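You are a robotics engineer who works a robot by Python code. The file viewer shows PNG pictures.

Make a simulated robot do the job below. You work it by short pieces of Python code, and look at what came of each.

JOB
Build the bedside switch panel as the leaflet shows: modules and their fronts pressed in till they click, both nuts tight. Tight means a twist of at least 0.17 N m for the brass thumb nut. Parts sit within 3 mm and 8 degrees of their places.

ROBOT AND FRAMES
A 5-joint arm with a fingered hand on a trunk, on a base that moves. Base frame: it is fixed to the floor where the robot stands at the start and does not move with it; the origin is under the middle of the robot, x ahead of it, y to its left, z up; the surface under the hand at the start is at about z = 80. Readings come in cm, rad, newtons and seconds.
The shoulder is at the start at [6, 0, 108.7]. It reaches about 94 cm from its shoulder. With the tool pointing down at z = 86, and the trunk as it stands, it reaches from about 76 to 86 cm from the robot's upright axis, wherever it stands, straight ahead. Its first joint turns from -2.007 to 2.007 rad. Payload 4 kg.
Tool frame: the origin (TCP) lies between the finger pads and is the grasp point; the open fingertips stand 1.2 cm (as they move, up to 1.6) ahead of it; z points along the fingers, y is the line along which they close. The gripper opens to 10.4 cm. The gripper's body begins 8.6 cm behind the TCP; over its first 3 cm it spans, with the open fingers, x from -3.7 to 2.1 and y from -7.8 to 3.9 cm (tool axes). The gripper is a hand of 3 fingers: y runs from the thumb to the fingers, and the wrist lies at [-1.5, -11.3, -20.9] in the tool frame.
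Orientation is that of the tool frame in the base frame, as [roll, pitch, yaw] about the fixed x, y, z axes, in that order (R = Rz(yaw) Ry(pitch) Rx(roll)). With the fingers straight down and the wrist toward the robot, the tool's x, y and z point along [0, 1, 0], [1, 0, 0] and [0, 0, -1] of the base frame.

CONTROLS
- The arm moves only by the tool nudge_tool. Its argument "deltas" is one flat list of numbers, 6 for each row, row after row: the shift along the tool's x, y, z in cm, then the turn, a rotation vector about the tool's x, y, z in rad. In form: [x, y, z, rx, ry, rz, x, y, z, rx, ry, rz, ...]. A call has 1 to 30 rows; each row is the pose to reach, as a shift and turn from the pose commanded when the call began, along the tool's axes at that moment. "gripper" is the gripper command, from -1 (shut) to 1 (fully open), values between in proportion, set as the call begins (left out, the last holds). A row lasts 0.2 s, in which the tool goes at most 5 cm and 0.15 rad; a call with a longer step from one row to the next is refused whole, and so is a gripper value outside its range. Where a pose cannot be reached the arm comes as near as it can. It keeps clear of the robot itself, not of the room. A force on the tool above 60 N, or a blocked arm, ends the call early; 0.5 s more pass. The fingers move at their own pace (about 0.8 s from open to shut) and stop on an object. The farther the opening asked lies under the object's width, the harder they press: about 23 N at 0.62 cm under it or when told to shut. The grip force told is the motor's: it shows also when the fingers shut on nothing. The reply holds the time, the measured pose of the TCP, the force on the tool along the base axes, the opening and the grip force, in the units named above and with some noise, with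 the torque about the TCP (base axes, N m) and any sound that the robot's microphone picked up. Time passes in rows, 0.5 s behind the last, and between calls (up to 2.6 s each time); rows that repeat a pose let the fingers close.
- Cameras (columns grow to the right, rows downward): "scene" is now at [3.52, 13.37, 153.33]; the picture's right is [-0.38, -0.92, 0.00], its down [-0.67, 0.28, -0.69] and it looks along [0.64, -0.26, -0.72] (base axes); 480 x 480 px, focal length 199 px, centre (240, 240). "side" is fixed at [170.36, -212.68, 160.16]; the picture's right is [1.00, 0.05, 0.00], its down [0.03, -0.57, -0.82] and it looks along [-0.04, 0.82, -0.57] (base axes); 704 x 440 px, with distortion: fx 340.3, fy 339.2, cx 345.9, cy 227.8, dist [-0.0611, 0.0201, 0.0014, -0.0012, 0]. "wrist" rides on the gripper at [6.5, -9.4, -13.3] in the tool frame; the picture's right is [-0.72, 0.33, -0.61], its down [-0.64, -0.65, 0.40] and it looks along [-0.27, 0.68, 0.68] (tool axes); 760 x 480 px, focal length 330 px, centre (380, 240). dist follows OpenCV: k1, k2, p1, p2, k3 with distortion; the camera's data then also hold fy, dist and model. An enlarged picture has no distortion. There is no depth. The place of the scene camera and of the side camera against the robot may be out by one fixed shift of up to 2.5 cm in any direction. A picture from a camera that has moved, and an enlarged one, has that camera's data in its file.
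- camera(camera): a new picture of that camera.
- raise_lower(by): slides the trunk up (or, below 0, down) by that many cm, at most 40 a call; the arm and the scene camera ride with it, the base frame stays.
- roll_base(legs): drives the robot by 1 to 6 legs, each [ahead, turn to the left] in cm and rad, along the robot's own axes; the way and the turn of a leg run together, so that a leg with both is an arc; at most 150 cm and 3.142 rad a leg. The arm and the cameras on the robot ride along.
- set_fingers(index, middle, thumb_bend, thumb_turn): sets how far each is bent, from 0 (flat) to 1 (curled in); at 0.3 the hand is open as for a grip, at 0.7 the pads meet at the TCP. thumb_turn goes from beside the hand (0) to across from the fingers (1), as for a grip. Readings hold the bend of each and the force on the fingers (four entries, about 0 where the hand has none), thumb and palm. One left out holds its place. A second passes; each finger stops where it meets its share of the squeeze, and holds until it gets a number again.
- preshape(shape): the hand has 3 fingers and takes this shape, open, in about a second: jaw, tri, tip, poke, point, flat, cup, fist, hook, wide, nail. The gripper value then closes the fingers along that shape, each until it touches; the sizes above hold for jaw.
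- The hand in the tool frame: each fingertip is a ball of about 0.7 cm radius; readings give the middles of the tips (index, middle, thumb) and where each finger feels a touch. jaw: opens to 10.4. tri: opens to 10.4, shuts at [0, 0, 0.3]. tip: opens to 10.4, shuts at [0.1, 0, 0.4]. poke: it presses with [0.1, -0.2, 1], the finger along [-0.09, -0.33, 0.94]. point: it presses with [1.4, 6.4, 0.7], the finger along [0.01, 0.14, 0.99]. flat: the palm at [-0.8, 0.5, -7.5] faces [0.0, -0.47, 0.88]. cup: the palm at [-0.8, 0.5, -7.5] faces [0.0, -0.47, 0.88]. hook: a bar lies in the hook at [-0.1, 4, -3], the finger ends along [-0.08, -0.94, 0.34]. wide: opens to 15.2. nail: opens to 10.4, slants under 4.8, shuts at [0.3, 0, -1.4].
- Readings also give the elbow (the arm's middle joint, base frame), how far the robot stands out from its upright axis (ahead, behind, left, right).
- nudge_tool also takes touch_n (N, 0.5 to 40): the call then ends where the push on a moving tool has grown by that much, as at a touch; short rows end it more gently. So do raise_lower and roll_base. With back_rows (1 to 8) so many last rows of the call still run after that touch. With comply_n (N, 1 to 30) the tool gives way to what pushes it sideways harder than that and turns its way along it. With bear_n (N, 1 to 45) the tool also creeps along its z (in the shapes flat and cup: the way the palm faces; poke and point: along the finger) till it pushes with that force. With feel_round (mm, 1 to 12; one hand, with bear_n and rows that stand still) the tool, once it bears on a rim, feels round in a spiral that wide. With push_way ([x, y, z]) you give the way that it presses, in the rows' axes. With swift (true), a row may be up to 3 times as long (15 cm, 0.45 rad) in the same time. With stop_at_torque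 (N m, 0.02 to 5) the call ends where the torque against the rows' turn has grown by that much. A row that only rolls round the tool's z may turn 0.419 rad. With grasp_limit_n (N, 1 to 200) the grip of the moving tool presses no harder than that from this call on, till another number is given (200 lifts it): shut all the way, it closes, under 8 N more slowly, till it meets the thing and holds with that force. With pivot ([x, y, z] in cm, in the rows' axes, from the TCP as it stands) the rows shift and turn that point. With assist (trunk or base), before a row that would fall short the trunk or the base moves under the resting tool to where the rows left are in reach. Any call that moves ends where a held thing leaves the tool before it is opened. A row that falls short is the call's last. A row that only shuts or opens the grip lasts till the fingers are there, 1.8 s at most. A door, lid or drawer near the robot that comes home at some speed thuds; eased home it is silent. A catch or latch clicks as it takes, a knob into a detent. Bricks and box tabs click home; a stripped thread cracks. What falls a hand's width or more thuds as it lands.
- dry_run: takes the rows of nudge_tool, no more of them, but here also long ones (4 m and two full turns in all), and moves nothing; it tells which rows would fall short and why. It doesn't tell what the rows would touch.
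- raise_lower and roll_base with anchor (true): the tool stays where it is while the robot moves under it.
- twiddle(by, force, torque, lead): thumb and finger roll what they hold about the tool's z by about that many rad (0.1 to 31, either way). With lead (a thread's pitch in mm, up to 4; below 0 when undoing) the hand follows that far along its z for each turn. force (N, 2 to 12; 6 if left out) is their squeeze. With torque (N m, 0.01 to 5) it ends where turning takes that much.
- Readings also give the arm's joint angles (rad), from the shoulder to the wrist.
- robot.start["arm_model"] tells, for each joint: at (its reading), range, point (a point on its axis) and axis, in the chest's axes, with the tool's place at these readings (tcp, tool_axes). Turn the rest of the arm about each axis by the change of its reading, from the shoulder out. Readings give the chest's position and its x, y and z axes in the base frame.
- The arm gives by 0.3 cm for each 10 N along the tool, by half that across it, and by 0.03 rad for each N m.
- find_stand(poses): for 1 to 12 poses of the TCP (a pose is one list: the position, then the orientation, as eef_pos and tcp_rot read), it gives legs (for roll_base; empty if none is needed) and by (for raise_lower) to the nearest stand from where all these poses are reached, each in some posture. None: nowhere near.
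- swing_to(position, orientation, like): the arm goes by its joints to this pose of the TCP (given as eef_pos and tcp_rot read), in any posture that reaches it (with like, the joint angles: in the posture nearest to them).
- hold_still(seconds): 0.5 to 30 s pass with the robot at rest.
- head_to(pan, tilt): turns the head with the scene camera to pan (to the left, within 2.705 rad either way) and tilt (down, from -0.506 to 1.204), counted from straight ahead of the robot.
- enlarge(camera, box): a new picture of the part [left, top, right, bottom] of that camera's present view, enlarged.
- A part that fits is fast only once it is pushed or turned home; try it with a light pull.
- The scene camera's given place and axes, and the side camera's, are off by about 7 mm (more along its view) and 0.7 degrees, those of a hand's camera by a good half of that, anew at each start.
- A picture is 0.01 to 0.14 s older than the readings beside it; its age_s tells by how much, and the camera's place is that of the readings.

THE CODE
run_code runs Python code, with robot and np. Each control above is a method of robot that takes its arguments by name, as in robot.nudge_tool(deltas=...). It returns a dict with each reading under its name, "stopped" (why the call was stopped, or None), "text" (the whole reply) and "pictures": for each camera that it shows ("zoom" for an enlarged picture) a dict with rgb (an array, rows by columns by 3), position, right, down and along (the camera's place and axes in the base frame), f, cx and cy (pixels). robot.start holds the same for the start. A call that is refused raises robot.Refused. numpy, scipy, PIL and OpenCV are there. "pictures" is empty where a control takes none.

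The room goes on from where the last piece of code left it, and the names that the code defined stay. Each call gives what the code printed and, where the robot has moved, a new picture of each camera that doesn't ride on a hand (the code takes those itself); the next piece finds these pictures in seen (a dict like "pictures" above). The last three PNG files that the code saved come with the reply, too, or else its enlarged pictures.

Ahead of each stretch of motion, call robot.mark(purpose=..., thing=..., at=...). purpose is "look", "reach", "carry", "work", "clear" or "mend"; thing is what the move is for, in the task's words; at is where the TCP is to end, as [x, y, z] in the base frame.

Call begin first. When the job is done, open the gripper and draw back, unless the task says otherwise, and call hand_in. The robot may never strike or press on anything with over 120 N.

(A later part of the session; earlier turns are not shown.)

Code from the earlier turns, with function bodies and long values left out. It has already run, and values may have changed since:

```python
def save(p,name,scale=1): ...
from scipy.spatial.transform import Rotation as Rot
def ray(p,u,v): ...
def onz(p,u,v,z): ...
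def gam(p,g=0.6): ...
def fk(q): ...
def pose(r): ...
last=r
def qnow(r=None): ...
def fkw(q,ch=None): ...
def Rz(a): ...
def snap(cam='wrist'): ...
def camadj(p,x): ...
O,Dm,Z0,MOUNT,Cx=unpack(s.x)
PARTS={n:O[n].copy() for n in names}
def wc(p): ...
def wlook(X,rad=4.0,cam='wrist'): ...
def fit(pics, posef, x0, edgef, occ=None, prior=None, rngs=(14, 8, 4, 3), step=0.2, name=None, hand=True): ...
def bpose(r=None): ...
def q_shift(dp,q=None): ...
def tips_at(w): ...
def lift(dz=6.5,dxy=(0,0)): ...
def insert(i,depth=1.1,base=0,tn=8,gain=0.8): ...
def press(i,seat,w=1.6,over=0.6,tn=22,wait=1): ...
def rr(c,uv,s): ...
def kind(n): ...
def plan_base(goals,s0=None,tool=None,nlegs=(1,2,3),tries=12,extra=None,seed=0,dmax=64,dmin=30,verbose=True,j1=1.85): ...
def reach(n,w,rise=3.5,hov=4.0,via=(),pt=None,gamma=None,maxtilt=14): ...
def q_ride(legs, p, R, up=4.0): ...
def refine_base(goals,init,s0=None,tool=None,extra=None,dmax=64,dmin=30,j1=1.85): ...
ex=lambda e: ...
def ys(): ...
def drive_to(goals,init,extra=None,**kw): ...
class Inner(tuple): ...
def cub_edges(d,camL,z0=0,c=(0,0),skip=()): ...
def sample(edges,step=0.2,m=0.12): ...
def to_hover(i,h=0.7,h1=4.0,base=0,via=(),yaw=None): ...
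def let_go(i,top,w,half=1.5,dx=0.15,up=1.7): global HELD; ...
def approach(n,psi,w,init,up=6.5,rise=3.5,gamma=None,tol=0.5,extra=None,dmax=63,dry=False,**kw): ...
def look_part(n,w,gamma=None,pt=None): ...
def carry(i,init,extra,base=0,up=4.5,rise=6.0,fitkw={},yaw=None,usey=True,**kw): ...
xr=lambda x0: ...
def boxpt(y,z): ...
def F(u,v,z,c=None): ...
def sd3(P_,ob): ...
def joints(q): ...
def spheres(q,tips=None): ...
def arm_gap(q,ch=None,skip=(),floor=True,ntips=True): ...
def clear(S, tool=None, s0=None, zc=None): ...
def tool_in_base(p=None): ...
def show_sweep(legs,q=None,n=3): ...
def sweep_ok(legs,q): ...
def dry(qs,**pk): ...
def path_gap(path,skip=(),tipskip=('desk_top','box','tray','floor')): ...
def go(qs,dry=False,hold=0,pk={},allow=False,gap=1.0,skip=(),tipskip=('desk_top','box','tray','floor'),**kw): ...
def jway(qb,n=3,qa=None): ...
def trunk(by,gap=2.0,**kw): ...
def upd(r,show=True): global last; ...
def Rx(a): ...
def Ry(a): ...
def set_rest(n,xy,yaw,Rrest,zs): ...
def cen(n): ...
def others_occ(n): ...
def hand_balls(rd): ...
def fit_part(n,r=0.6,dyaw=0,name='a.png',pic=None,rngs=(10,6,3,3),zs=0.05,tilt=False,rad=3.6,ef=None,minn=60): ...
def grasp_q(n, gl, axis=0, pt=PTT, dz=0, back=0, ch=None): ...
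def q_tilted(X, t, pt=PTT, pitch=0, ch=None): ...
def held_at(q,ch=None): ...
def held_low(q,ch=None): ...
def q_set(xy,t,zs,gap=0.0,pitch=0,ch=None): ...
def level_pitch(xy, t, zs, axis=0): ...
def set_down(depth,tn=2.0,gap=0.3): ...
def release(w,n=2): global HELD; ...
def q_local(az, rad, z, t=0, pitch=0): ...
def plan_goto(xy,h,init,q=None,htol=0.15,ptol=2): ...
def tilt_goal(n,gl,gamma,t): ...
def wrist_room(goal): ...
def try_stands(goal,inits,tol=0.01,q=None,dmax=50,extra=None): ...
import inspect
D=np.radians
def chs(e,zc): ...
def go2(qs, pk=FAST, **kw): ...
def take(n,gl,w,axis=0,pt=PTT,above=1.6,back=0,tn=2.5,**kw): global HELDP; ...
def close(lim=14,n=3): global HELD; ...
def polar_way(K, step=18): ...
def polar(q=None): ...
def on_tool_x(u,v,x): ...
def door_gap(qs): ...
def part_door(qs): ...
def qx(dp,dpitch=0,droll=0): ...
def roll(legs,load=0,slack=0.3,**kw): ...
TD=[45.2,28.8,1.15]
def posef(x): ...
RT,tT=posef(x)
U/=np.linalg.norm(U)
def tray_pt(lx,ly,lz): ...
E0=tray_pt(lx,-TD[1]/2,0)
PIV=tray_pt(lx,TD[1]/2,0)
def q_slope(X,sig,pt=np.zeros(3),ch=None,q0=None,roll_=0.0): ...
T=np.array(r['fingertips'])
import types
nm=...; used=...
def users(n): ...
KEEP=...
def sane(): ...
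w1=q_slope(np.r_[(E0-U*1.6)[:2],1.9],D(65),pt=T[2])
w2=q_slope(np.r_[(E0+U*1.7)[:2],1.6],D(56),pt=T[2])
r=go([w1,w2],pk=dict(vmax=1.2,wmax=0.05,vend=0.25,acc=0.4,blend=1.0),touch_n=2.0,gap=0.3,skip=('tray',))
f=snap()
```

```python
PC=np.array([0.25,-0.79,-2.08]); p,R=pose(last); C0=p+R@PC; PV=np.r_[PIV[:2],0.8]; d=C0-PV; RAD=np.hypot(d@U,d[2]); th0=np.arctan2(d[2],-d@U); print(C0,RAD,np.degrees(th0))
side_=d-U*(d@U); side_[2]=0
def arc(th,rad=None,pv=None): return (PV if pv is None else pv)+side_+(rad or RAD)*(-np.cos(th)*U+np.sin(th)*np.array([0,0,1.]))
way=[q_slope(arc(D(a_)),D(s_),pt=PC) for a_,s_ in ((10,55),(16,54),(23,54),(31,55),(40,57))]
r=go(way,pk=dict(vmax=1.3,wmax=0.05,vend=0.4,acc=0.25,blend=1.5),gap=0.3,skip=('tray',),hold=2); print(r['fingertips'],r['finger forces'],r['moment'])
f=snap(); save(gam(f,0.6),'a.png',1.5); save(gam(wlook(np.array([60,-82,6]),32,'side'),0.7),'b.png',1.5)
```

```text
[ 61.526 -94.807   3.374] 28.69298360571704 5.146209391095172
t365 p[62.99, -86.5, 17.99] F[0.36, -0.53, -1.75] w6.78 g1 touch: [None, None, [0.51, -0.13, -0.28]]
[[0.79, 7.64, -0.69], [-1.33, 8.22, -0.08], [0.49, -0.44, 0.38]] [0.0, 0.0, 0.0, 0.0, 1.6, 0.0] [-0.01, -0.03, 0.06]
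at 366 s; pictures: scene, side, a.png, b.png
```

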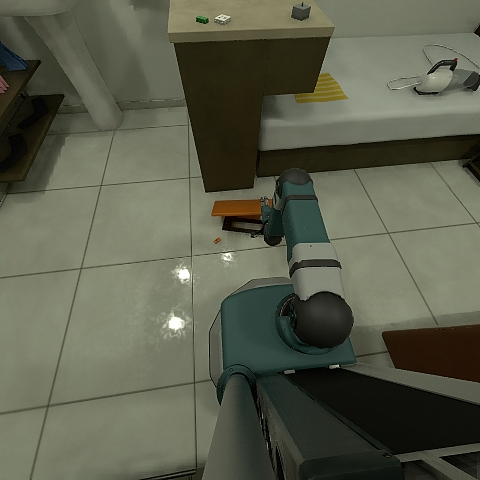

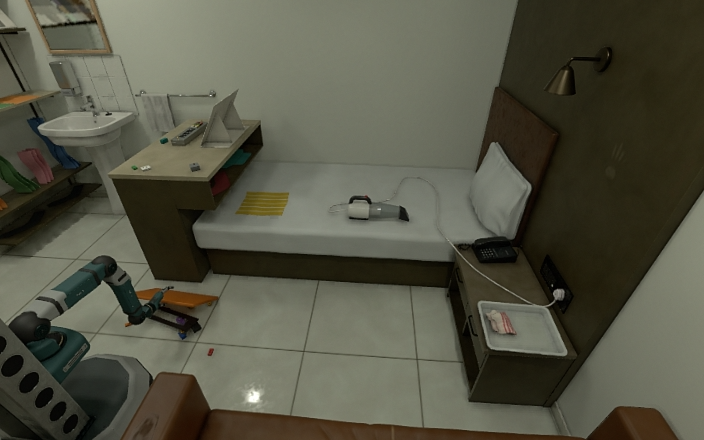

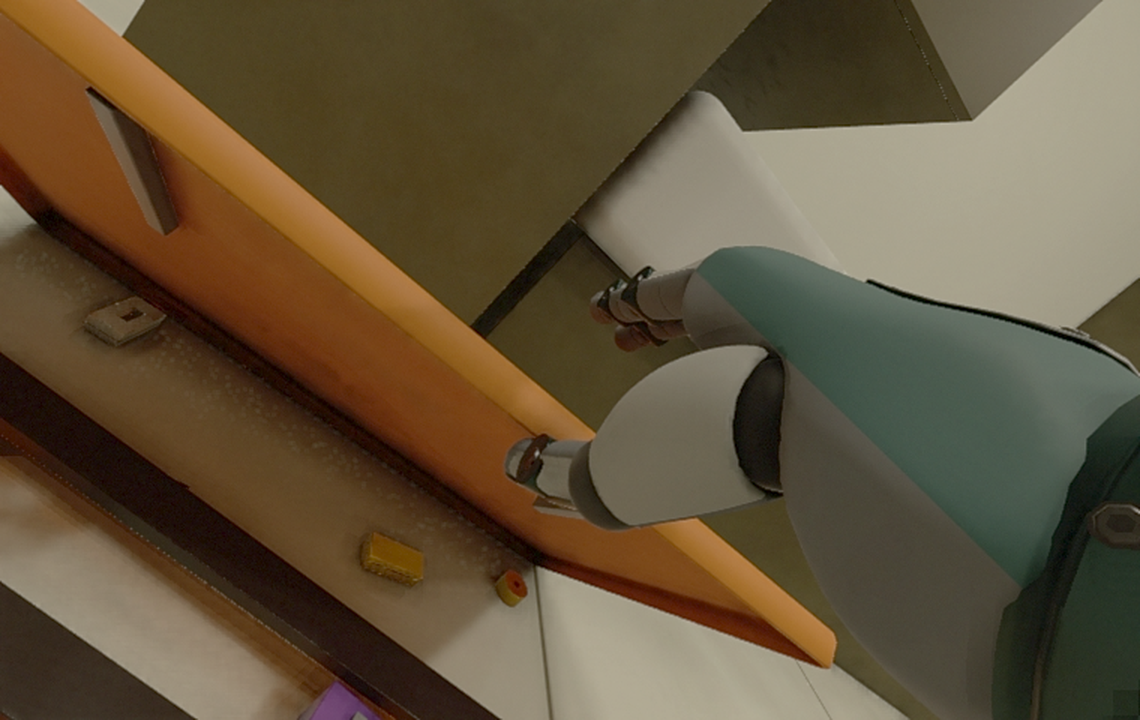

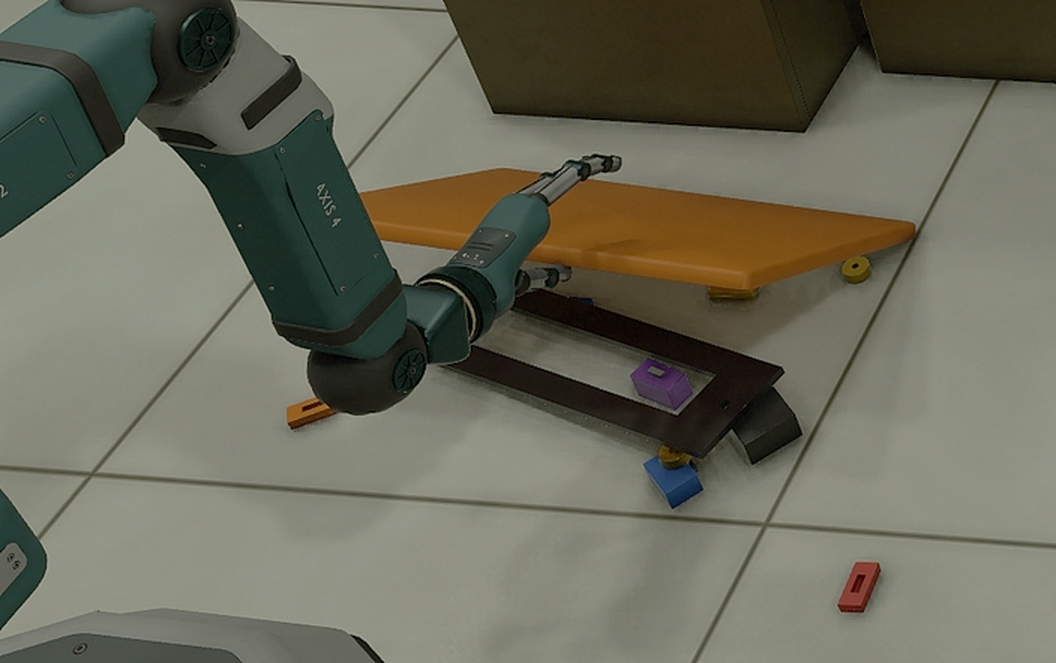

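```python
f40=f; c40=wc(f40); s40=wlook(np.array([60,-82,6]),32,'side'); cs40=camadj(s40,Cx['D'])
def tray_pose(yaw,th,pv,tw=0):
    # far rim's free edge through pv, turned up by th
    R=Rz(yaw)@Ry(tw)@Rx(-th); return R,pv-R@np.array([0,TD[1]/2,0])
def fit_trayp(pics,x0,name='a.png',rngs=(14,8,4,3)):
    x0=np.array(x0,float); pf=lambda x:tray_pose(x[0],x[1],x[2:5],x[5])
    x,info=fit(pics,pf,x0,lambda c:cub_edges(TD,c),rngs=rngs,step=0.5,name=name,prior=lambda x:(x-x0)/[0.1,0.1,3,3,0.3,0.03])
    print(np.degrees(x[[0,1,5]]).round(1),x[2:5].round(2),info['n'],info['inl']); return x,pf(x)
xt,(RTr,tTr)=fit_trayp([(f40,c40)],[D(-7),D(39),60.2,-65.8,0,0])
p,R=pose(last); l_=RTr.T@(p-tTr); print('TCP in tray',l_.round(2))
for nm_,X in (('rim free edge',[l_[0],-TD[1]/2,0]),('back corner',[l_[0],-TD[1]/2,TD[2]]),('back 4 in',[l_[0],-TD[1]/2+4,TD[2]])): print(nm_,(R.T@(RTr@np.array(X)+tTr-p)).round(2))
save(gam(wlook(p,3.5),0.55),'b.png',1.5)
```

```text
[-5.2 38.4  0.5] [ 59.26 -64.21  -0.13] 152 0.97
TCP in tray [  5.57 -14.02   0.66]
rim free edge [-0.04 -0.75 -0.16]
back corner [-0.01  0.34 -0.52]
back 4 in [0.18 1.59 3.28]
at 366 s; pictures: a.png, b.png
```

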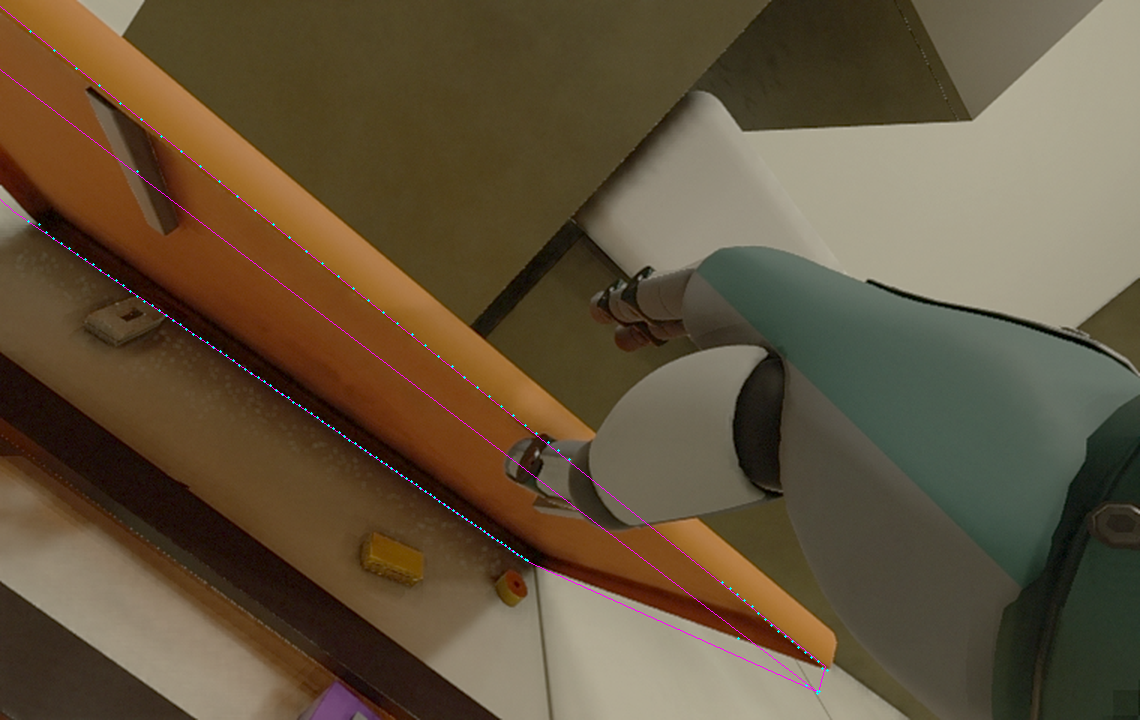

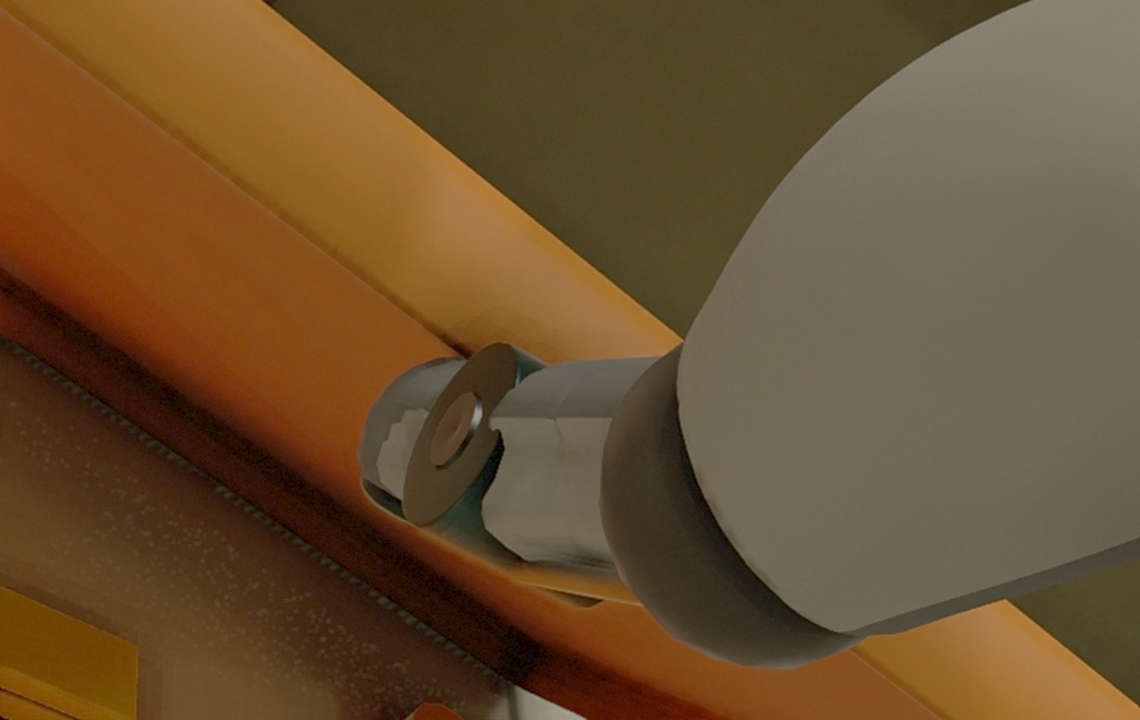

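```python
r=upd(robot.set_fingers(index=0.75,middle=0.75)); print(r['fingertips'],r['finger forces'],r['bend'])
if max(r['finger forces'][:2])<2: r=upd(robot.hold_still(seconds=1.0)); print(r['fingertips'],r['finger forces'],r['bend'])
f=snap(); save(gam(f,0.6),'a.png',1.5); save(gam(wlook(pose(last)[0],8,'side'),0.7),'b.png',1.5)
```

```text
t367 p[63.0, -86.5, 17.99] F[-0.06, -0.38, -1.75] w3.93 g1 touch: [None, None, [0.23, -0.58, 0.17]]
[[1.02, 4.26, 0.55], [-1.32, 4.58, 0.8], [0.18, -1.23, 0.41]] [0.0, 0.0, 0.0, 0.1, 1.6, 0.0] [0.42, 0.39, 0.69, 1.0]
t368 p[62.99, -86.48, 17.98] F[0.12, -0.37, -1.33] w1.42 g4 touch: [[0.7, 0.86, 0.69], [-1.05, 0.79, 0.39], [0.2, -0.99, 0.16]]
[[0.66, 1.34, 0.45], [-1.11, 1.42, 0.17], [0.19, -1.5, 0.53]] [2.6, 0.5, 0.1, 0.0, 4.8, 0.0] [0.64, 0.66, 0.68, 1.0]
at 368 s; pictures: scene, side, a.png, b.png
```

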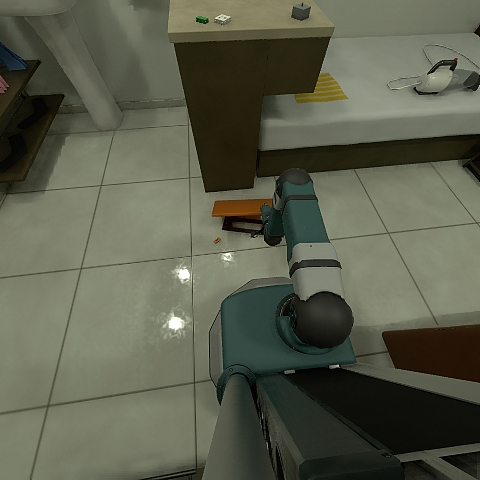

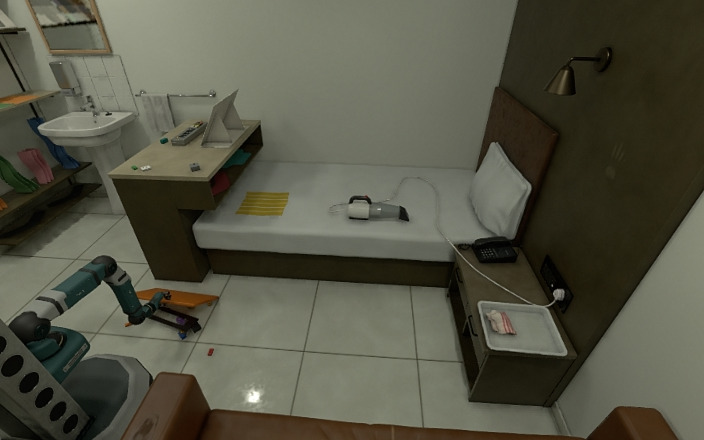

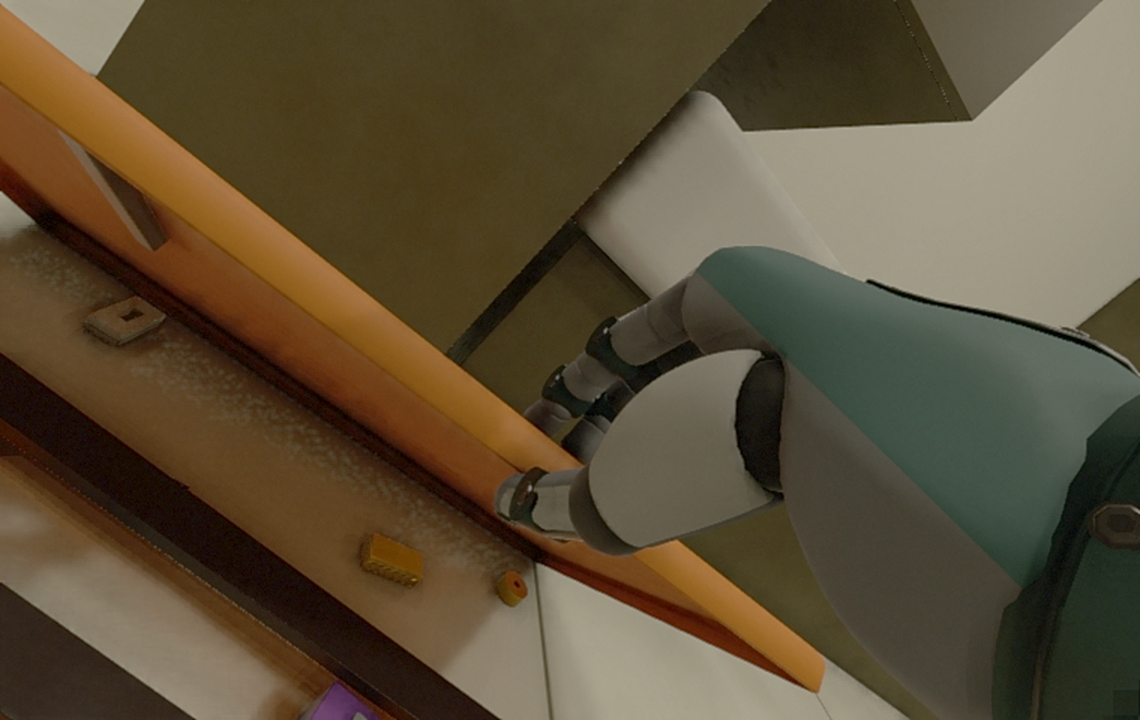

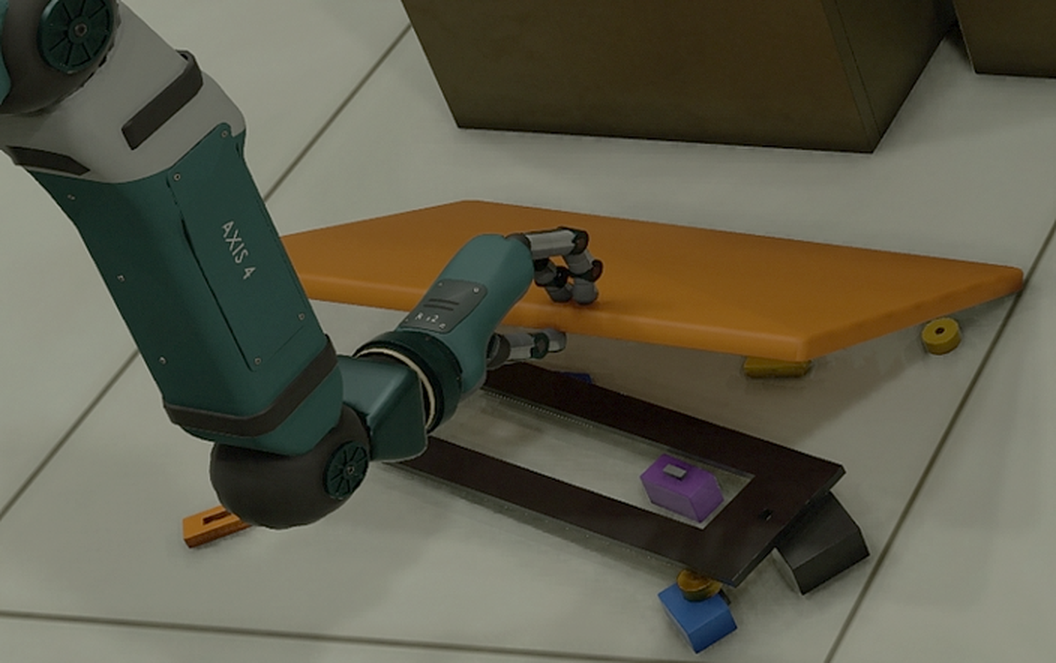

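```python
r=upd(robot.set_fingers(index=0.85,middle=0.85,thumb_bend=0.8)); print(r['fingertips'],r['finger forces'],r['bend'])
f=snap(); c=wc(f); FLp=onz(c,38/1.5,222/1.5,0); FRp=onz(c,537/1.5,565/1.5,0); print(FLp,FRp,np.degrees(np.arctan2(*(FRp-FLp)[[1,0]])))
s_=wlook(np.array([60,-82,6]),32,'side'); print(onz(camadj(s_,Cx['D']),914/1.5,238/1.5,0))
save(gam(f,0.6),'a.png',1.5)
```

```text
t369 p[62.92, -86.42, 18.03] F[0.09, 0.07, 0.22] w1.26 g13 touch: [[0.78, 0.53, 0.47], [-1.43, 0.64, 0.55], [0.18, -1.21, 0.1]]
[[0.72, 1.02, 0.43], [-1.1, 1.16, 0.07], [0.21, -1.58, 0.46]] [6.3, 6.5, 0.0, 0.0, 14.0, 0.1] [0.68, 0.7, 0.69, 1.0]
[ 37.701 -61.881   0.   ] [ 82.223 -66.414   0.   ] -5.8135717819013
[ 82.742 -67.67    0.   ]
at 369 s; pictures: scene, side, a.png
```

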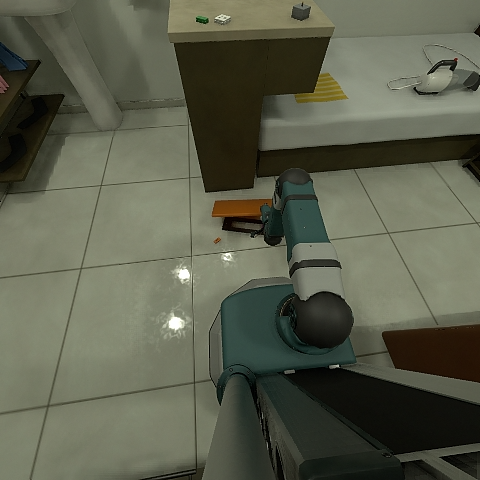

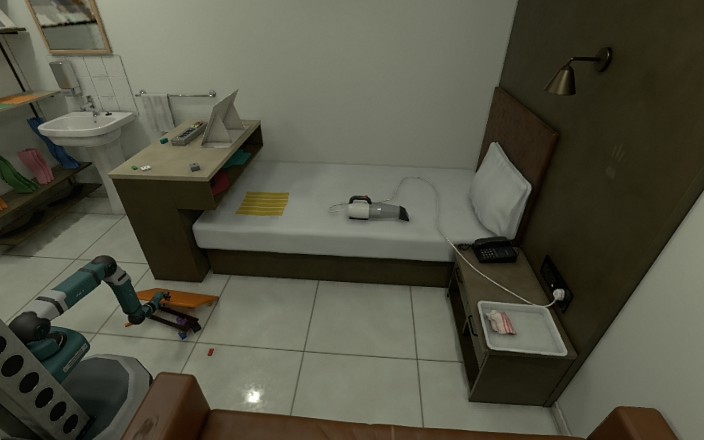

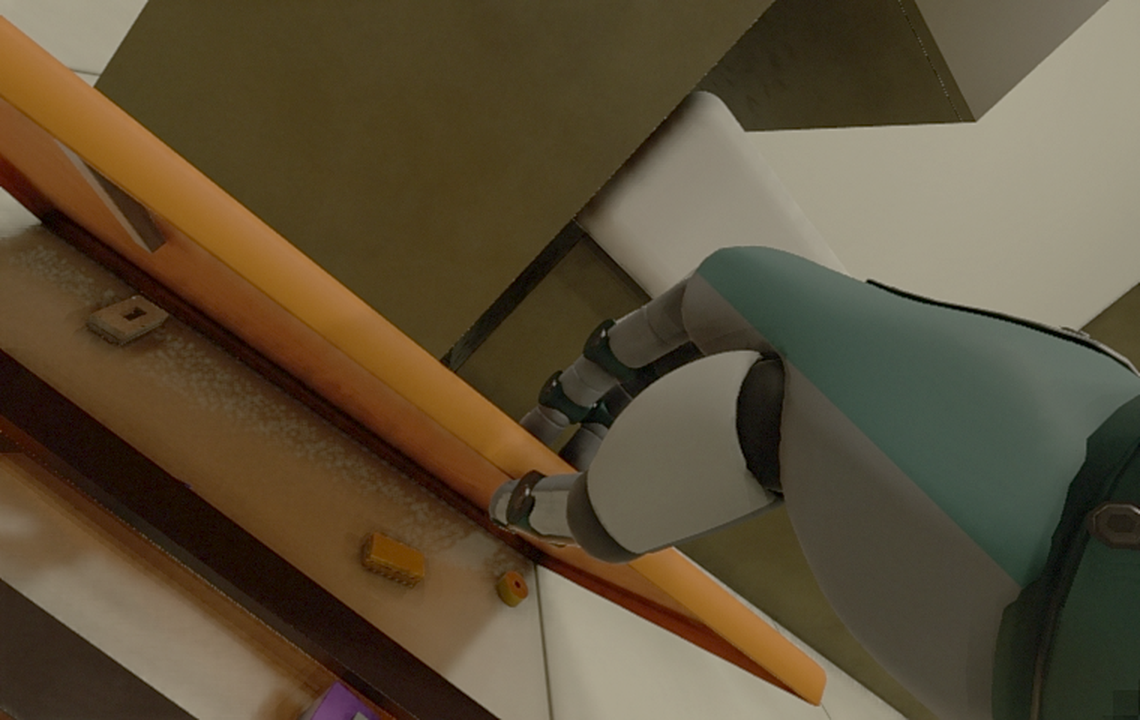

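```python
PC=np.array([0.2,-0.3,0.4]); p,R=pose(last); C0=p+R@PC
ed_=(FRp-FLp)/np.linalg.norm(FRp-FLp); U=np.array([-ed_[1],ed_[0],0]); PV=FLp+ed_*((C0-FLp)@ed_); d=C0-PV; RAD=np.linalg.norm(d); side_=np.zeros(3); print(PV,RAD,np.degrees(np.arctan2(d[2],-d@U)))
way=[q_slope(arc(D(a_),RAD-0.1),D(s_),pt=PC) for a_,s_ in ((45,60),(52,64),(59,69),(66,74),(72,78))]
r=go(way,pk=dict(vmax=1.5,wmax=0.05,vend=0.4,acc=0.3,blend=1.5),gap=0.3,skip=('tray',),hold=1); print(r['fingertips'],r['finger forces'],r['moment'])
f=snap(); save(gam(f,0.6),'a.png',1.5); save(gam(wlook(np.array([60,-78,10]),34,'side'),0.7),'b.png',1.5)
```

```text
[ 64.935 -64.654   0.   ] 28.03859694397242 38.69876497495062
t373 p[64.38, -73.2, 27.2] F[0.0, -0.4, -0.8] w1.09 g11 touch: [[0.7, 0.64, 0.45], [-1.1, 0.59, 0.01], [0.16, -1.08, -0.03]]
[[0.72, 1.02, 0.43], [-1.1, 1.16, 0.07], [0.25, -1.36, 0.43]] [5.4, 5.9, 0.1, 0.1, 11.5, 0.0] [0.04, 0.01, 0.03]
at 373 s; pictures: scene, side, a.png, b.png
```

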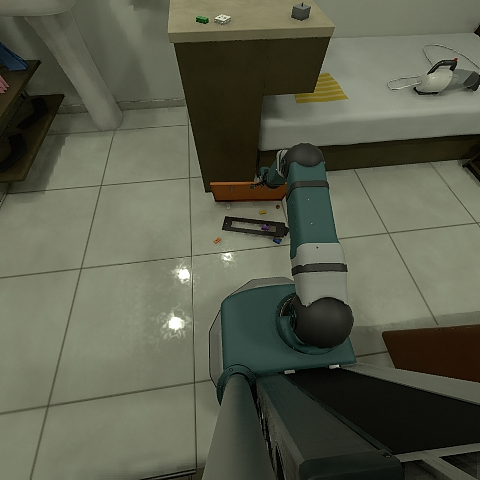

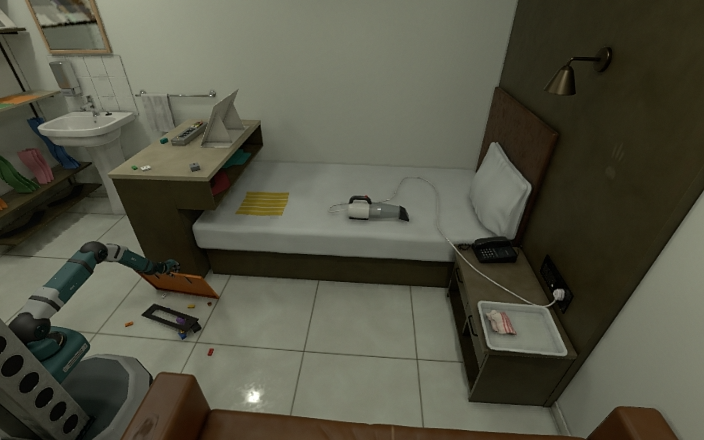

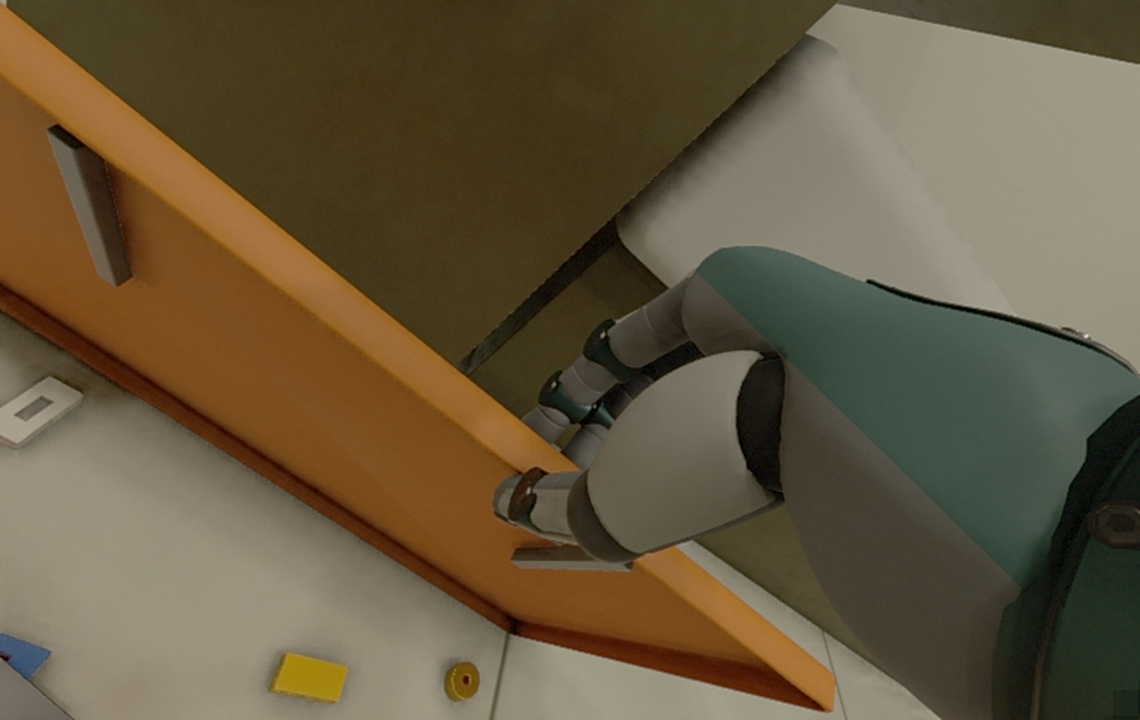

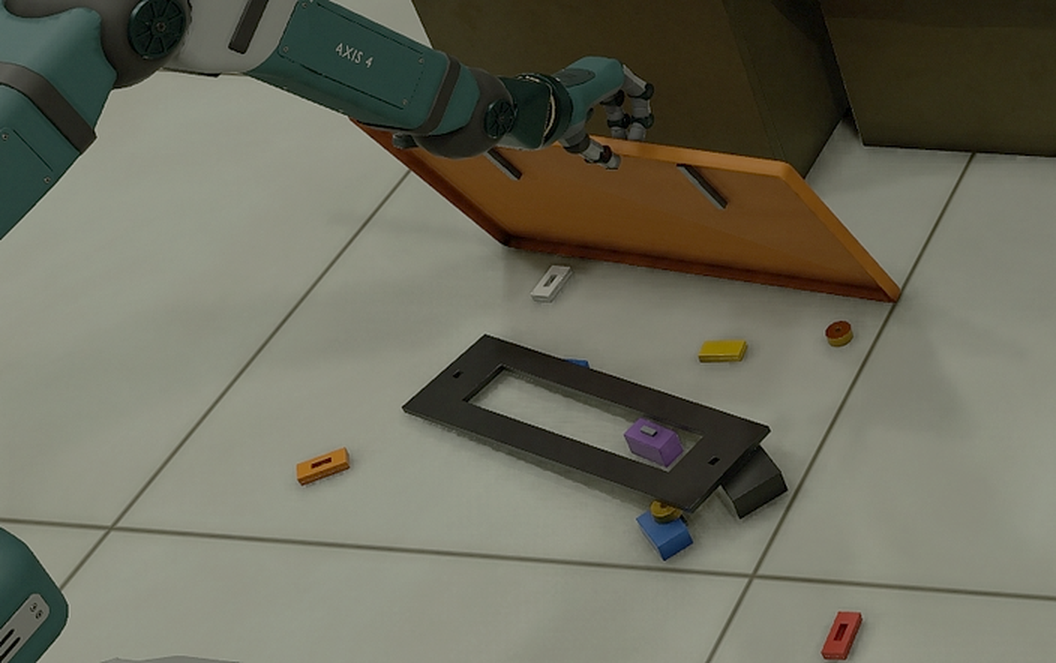

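```python
p_,R_=pose(last)
r=upd(robot.roll_base(legs=[[14,-0.02]],anchor=True)); print(r['text'].split('\n')[0] if r['stopped'] else '',pose(r)[0]-p_,np.degrees(Rot.from_matrix(pose(r)[1]@R_.T).as_rotvec()),bpose(),r['finger forces'],r['fingertips'])
f=snap(); save(gam(f,0.6),'a.png',1.5); c=wc(f); print(onz(c,512/1.5,633/1.5,0))
```

```text
t377 p[64.26, -73.22, 27.25] F[0.6, -2.1, 0.3] w1.03 g12 touch: [[0.75, 0.6, 0.46], [-1.17, 0.46, -0.08], [0.18, -1.15, -0.18]]
 [-0.12 -0.02  0.05] [-0.3   -0.074 -0.344] [  57.031 -135.846    1.485] [6.3, 6.2, 0.0, 0.0, 12.2, 0.1] [[0.72, 1.15, 0.21], [-1.11, 0.98, -0.1], [0.25, -1.36, 0.43]]
[ 82.473 -66.739   0.   ]
at 377 s; pictures: scene, side, a.png
```

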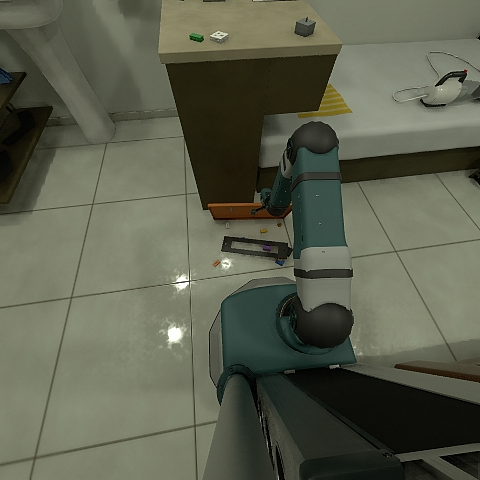

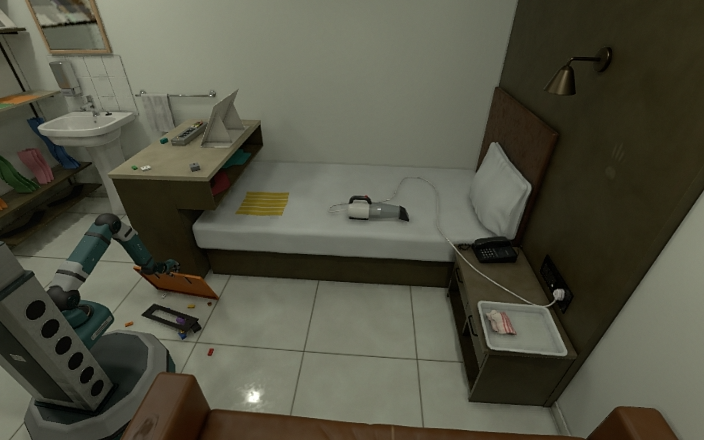

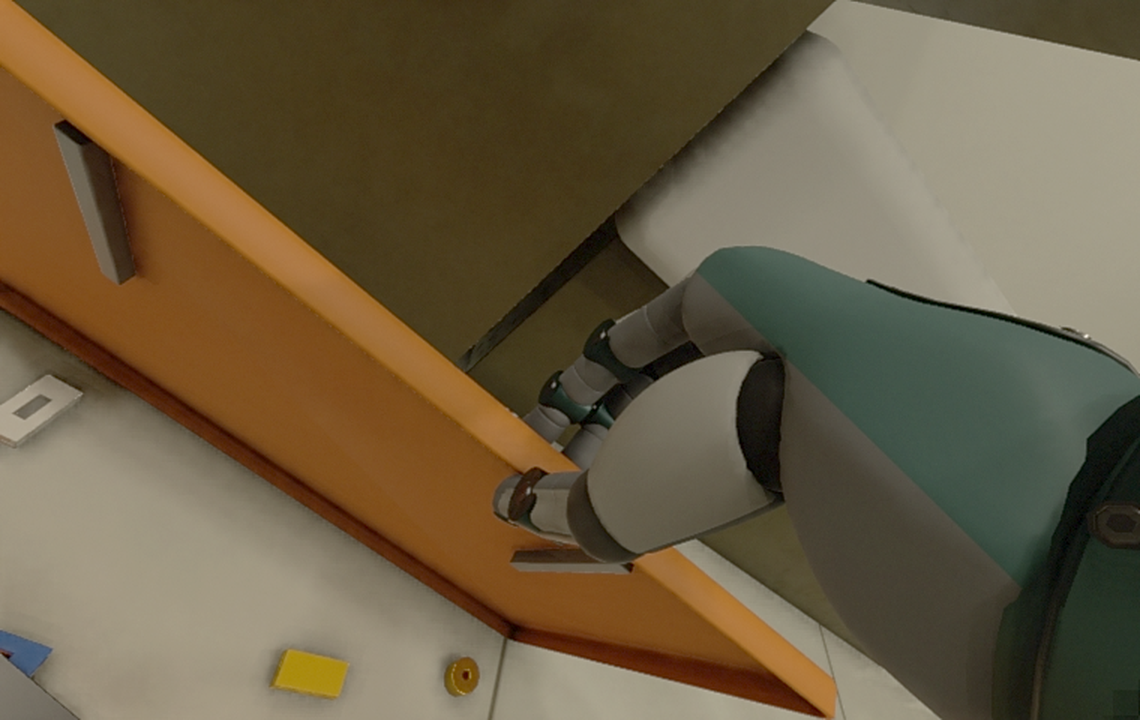

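```python
def tool_pt(f,u,v,x,s=1.5):
    c=wc(f); p,R=pose(f['read']); o,d=ray(c,u/s,v/s); o=R.T@(o-p); d=R.T@d; return o+d*(x-o[0])/d[0]
JK=[tool_pt(f,540,425,0.72),tool_pt(f,566,396,0.8),tool_pt(f,612,348,0.9)]; print(np.round(JK,2))
print('panel end',[ (lambda o,d:o+d*(-52.8-o[1])/d[1])(*ray(c,u/1.5,v/1.5)).round(1) for u,v in ((462,365),(612,212),(835,2))])
p,R=pose(last); C0=p+R@PC; d=C0-PV; print(np.linalg.norm(d),np.degrees(np.arctan2(d[2],-d@U)),d@ed_)
def arc2(th,dx=0):
    # pinch point for a tray angle th; past upright it pivots on its back edge
    up=np.array([0,0,1.]); a_=-np.cos(th)*U+np.sin(th)*up; n_=np.sin(th)*U+np.cos(th)*up
    return (PV+27.85*a_+0.5*n_ if th<=np.pi/2 else PV+1.1*U+27.85*a_-0.6*n_)+ed_*dx
print(arc2(D(71)),C0)
for sg in (75,82,90):
    q=q_slope(arc2(D(107.5),1.0),D(sg),pt=PC); pp,RR=fkw(q); print(sg,q.round(2),(np.array(JK)@RR.T+pp).round(1).tolist())
```

```text
[[ 0.72  1.44  0.41]
 [ 0.8   2.28 -0.79]
 [ 0.9   3.56 -2.86]]
panel end [array([ 65.9, -52.8,  10.1]), array([ 65.3, -52.8,  28.6]), array([ 65.4, -52.8,  43.9])]
28.20251004762208 71.83238664563683 -0.011747412809605605
[ 64.065 -73.204  26.495] [ 64.033 -73.401  26.797]
75 [ 0.06  1.32  1.16 -0.25 -0.  ] [[66.6, -54.2, 27.2], [66.6, -53.6, 28.6], [66.6, -52.9, 30.9]]
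82 [ 0.06  1.34  1.06 -0.04 -0.  ] [[66.6, -54.1, 27.0], [66.6, -53.4, 28.3], [66.6, -52.5, 30.5]]
90 [0.06 1.39 0.89 0.22 0.  ] [[66.6, -54.1, 26.7], [66.6, -53.3, 27.9], [66.7, -52.0, 30.0]]
at 377 s; pictures: none, as the robot has not moved
```

```python
way=[q_slope(arc2(D(a_),dx_)+[0,0,dz_],D(s_),pt=PC) for a_,s_,dx_,dz_ in ((78,82,0.2,0.2),(84,85,0.5,0.15),(90,87,0.8,0.15),(96,88,1.1,0.15),(102,88,1.4,0.1),(106.7,87,1.6,0.1))]
r=go(way,pk=dict(vmax=1.4,wmax=0.05,vend=0.2,acc=0.2,blend=1.5),gap=0.3,skip=('tray','desk_body','bed'),hold=1,touch_n=6); print(r['fingertips'],r['finger forces'],r['moment'])
f=snap(); save(gam(f,0.6),'a.png',1.5); save(gam(wlook(np.array([55,-60,15]),30,'side'),0.7),'b.png',1.5); save(gam(wlook(np.array([52,-58,18]),26,'scene'),0.7),'c.png',2)
```

```text
t385 p[67.54, -56.16, 27.22] F[-0.2, -0.8, -2.5] w0.41 g10 touch: [[0.77, 0.43, 0.16], [-1.11, 0.57, -0.21], [0.19, -0.83, -0.92]]
[[0.65, 0.89, 0.31], [-1.1, 1.02, -0.02], [0.19, -1.03, 0.33]] [3.7, 6.0, 0.0, 0.1, 9.9, 0.0] [0.1, 0.02, 0.1]
at 385 s; pictures: scene, side, a.png, b.png, c.png
```

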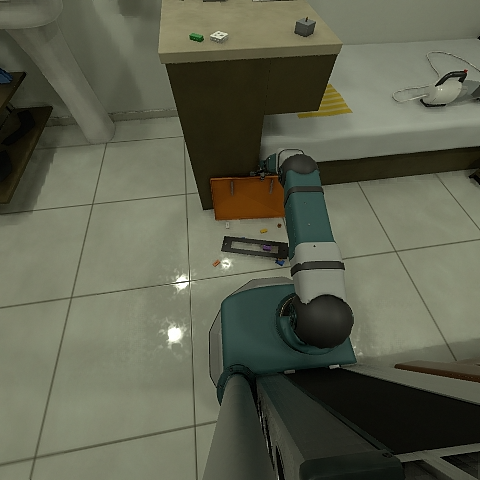

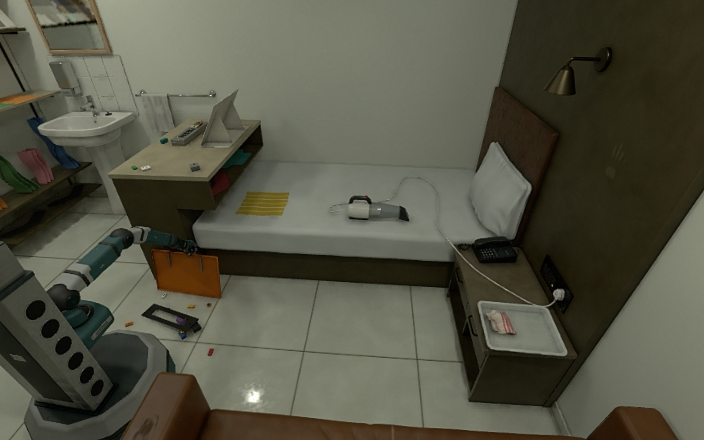

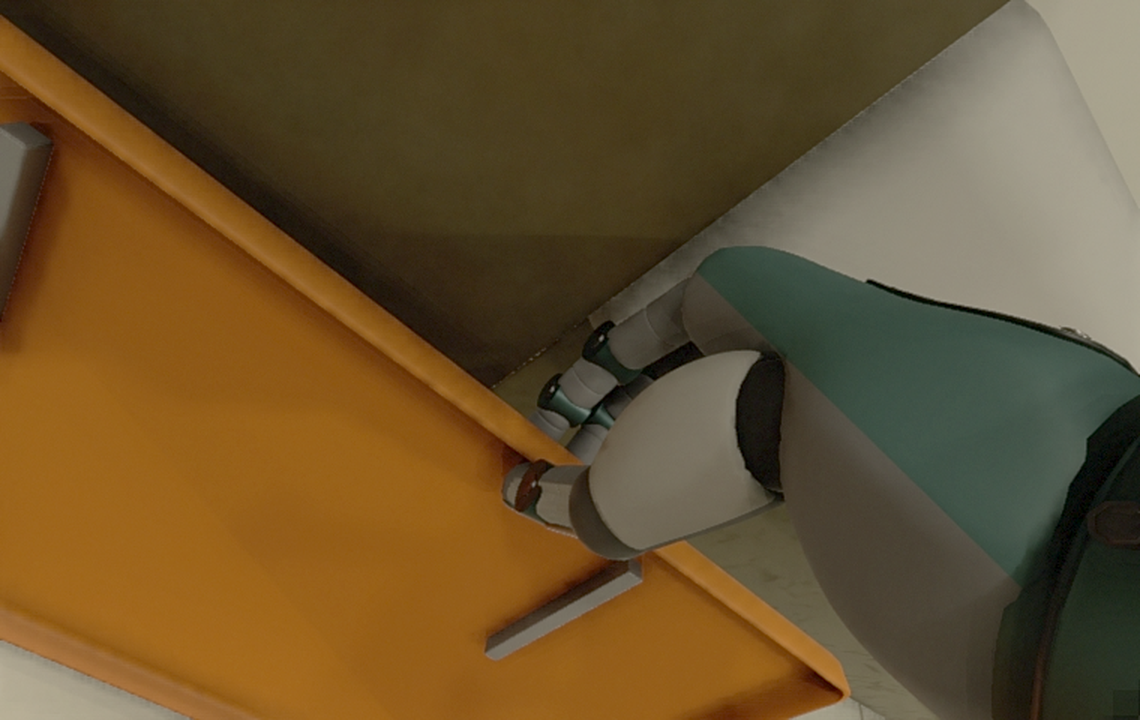

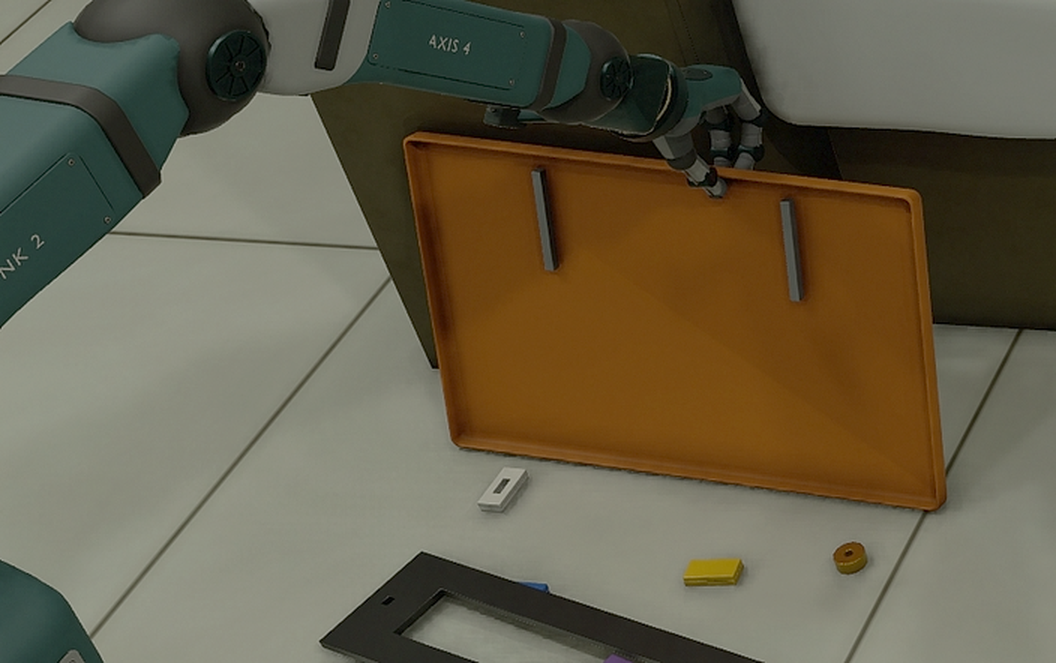

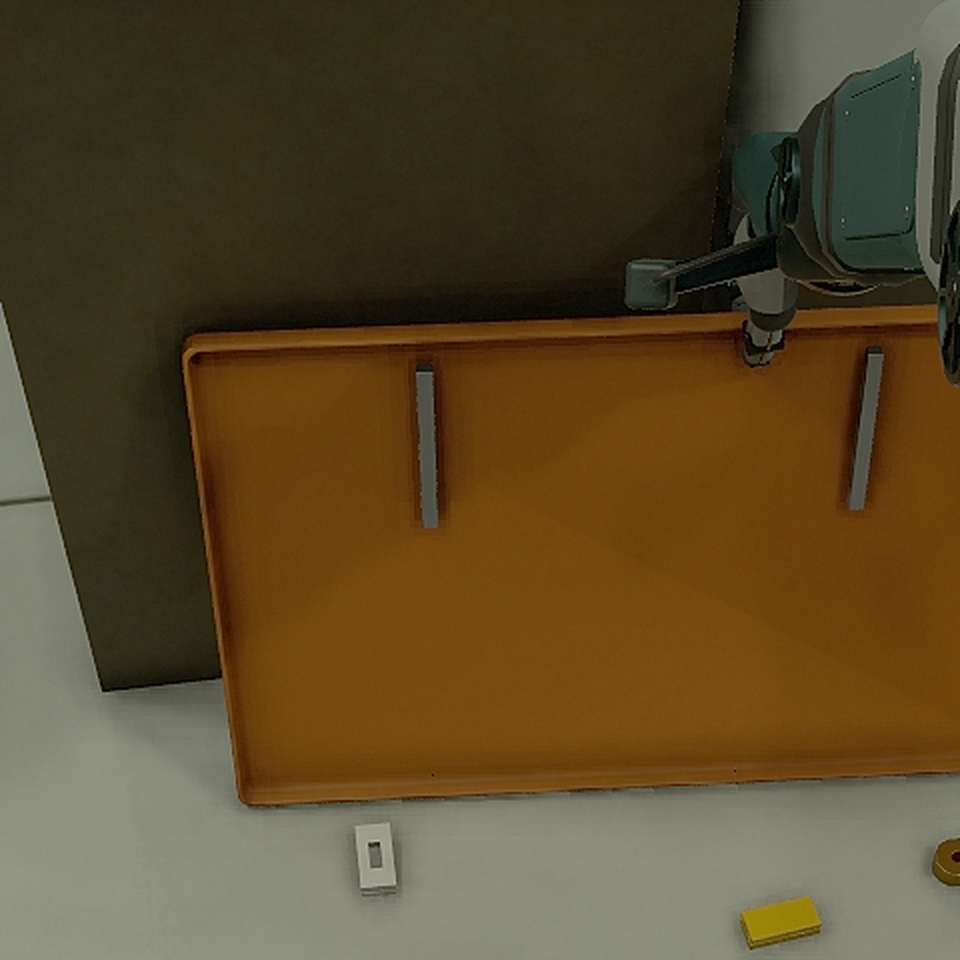

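```python
print(PARTS.get('plate'))
r=go([q_shift([0,0.15,-0.4])],pk=dict(vmax=0.2,vend=0.15,acc=0.2),gap=0.3,skip=('tray','desk_body','bed'),hold=2); print(r['moment'],r['finger forces'])
r=upd(robot.set_fingers(index=0.52,middle=0.52,thumb_bend=0.55)); print(r['fingertips'],r['finger forces'])
r=upd(robot.hold_still(seconds=0.6)); print(r['fingertips'],r['finger forces'])
f=snap(); save(gam(f,0.6),'a.png',1.5); save(gam(wlook(np.array([55,-60,15]),30,'side'),0.7),'b.png',1.5)
```

```text
[ 56.27  -26.27   -0.028]
t386 p[67.58, -55.77, 26.98] F[-0.48, 0.62, -0.74] w0.31 g8 touch: [[0.74, 0.3, 0.07], [-1.13, 0.54, -0.19], [0.22, -0.91, -1.04]]
[0.11, -0.05, 0.09] [3.4, 5.7, 0.0, 0.1, 9.2, 0.0]
t387 p[67.51, -55.9, 26.89] F[0.07, 0.27, -0.04] w3.35 g0 touch: [[0.7, 1.7, -0.07], None, None]
[[0.69, 2.16, 0.15], [-0.93, 2.85, -0.19], [-0.07, -2.58, 0.34]] [0.2, 0.0, 0.0, 0.1, 0.0, 0.0]
t388 p[67.51, -55.91, 26.9] F[0.51, 0.32, 0.06] w4.63 g0
[[0.74, 3.53, 0.13], [-0.97, 3.3, -0.2], [-0.07, -2.58, 0.34]] [0.1, 0.0, 0.0, 0.0, 0.1, 0.0]
at 388 s; pictures: scene, side, a.png, b.png
```

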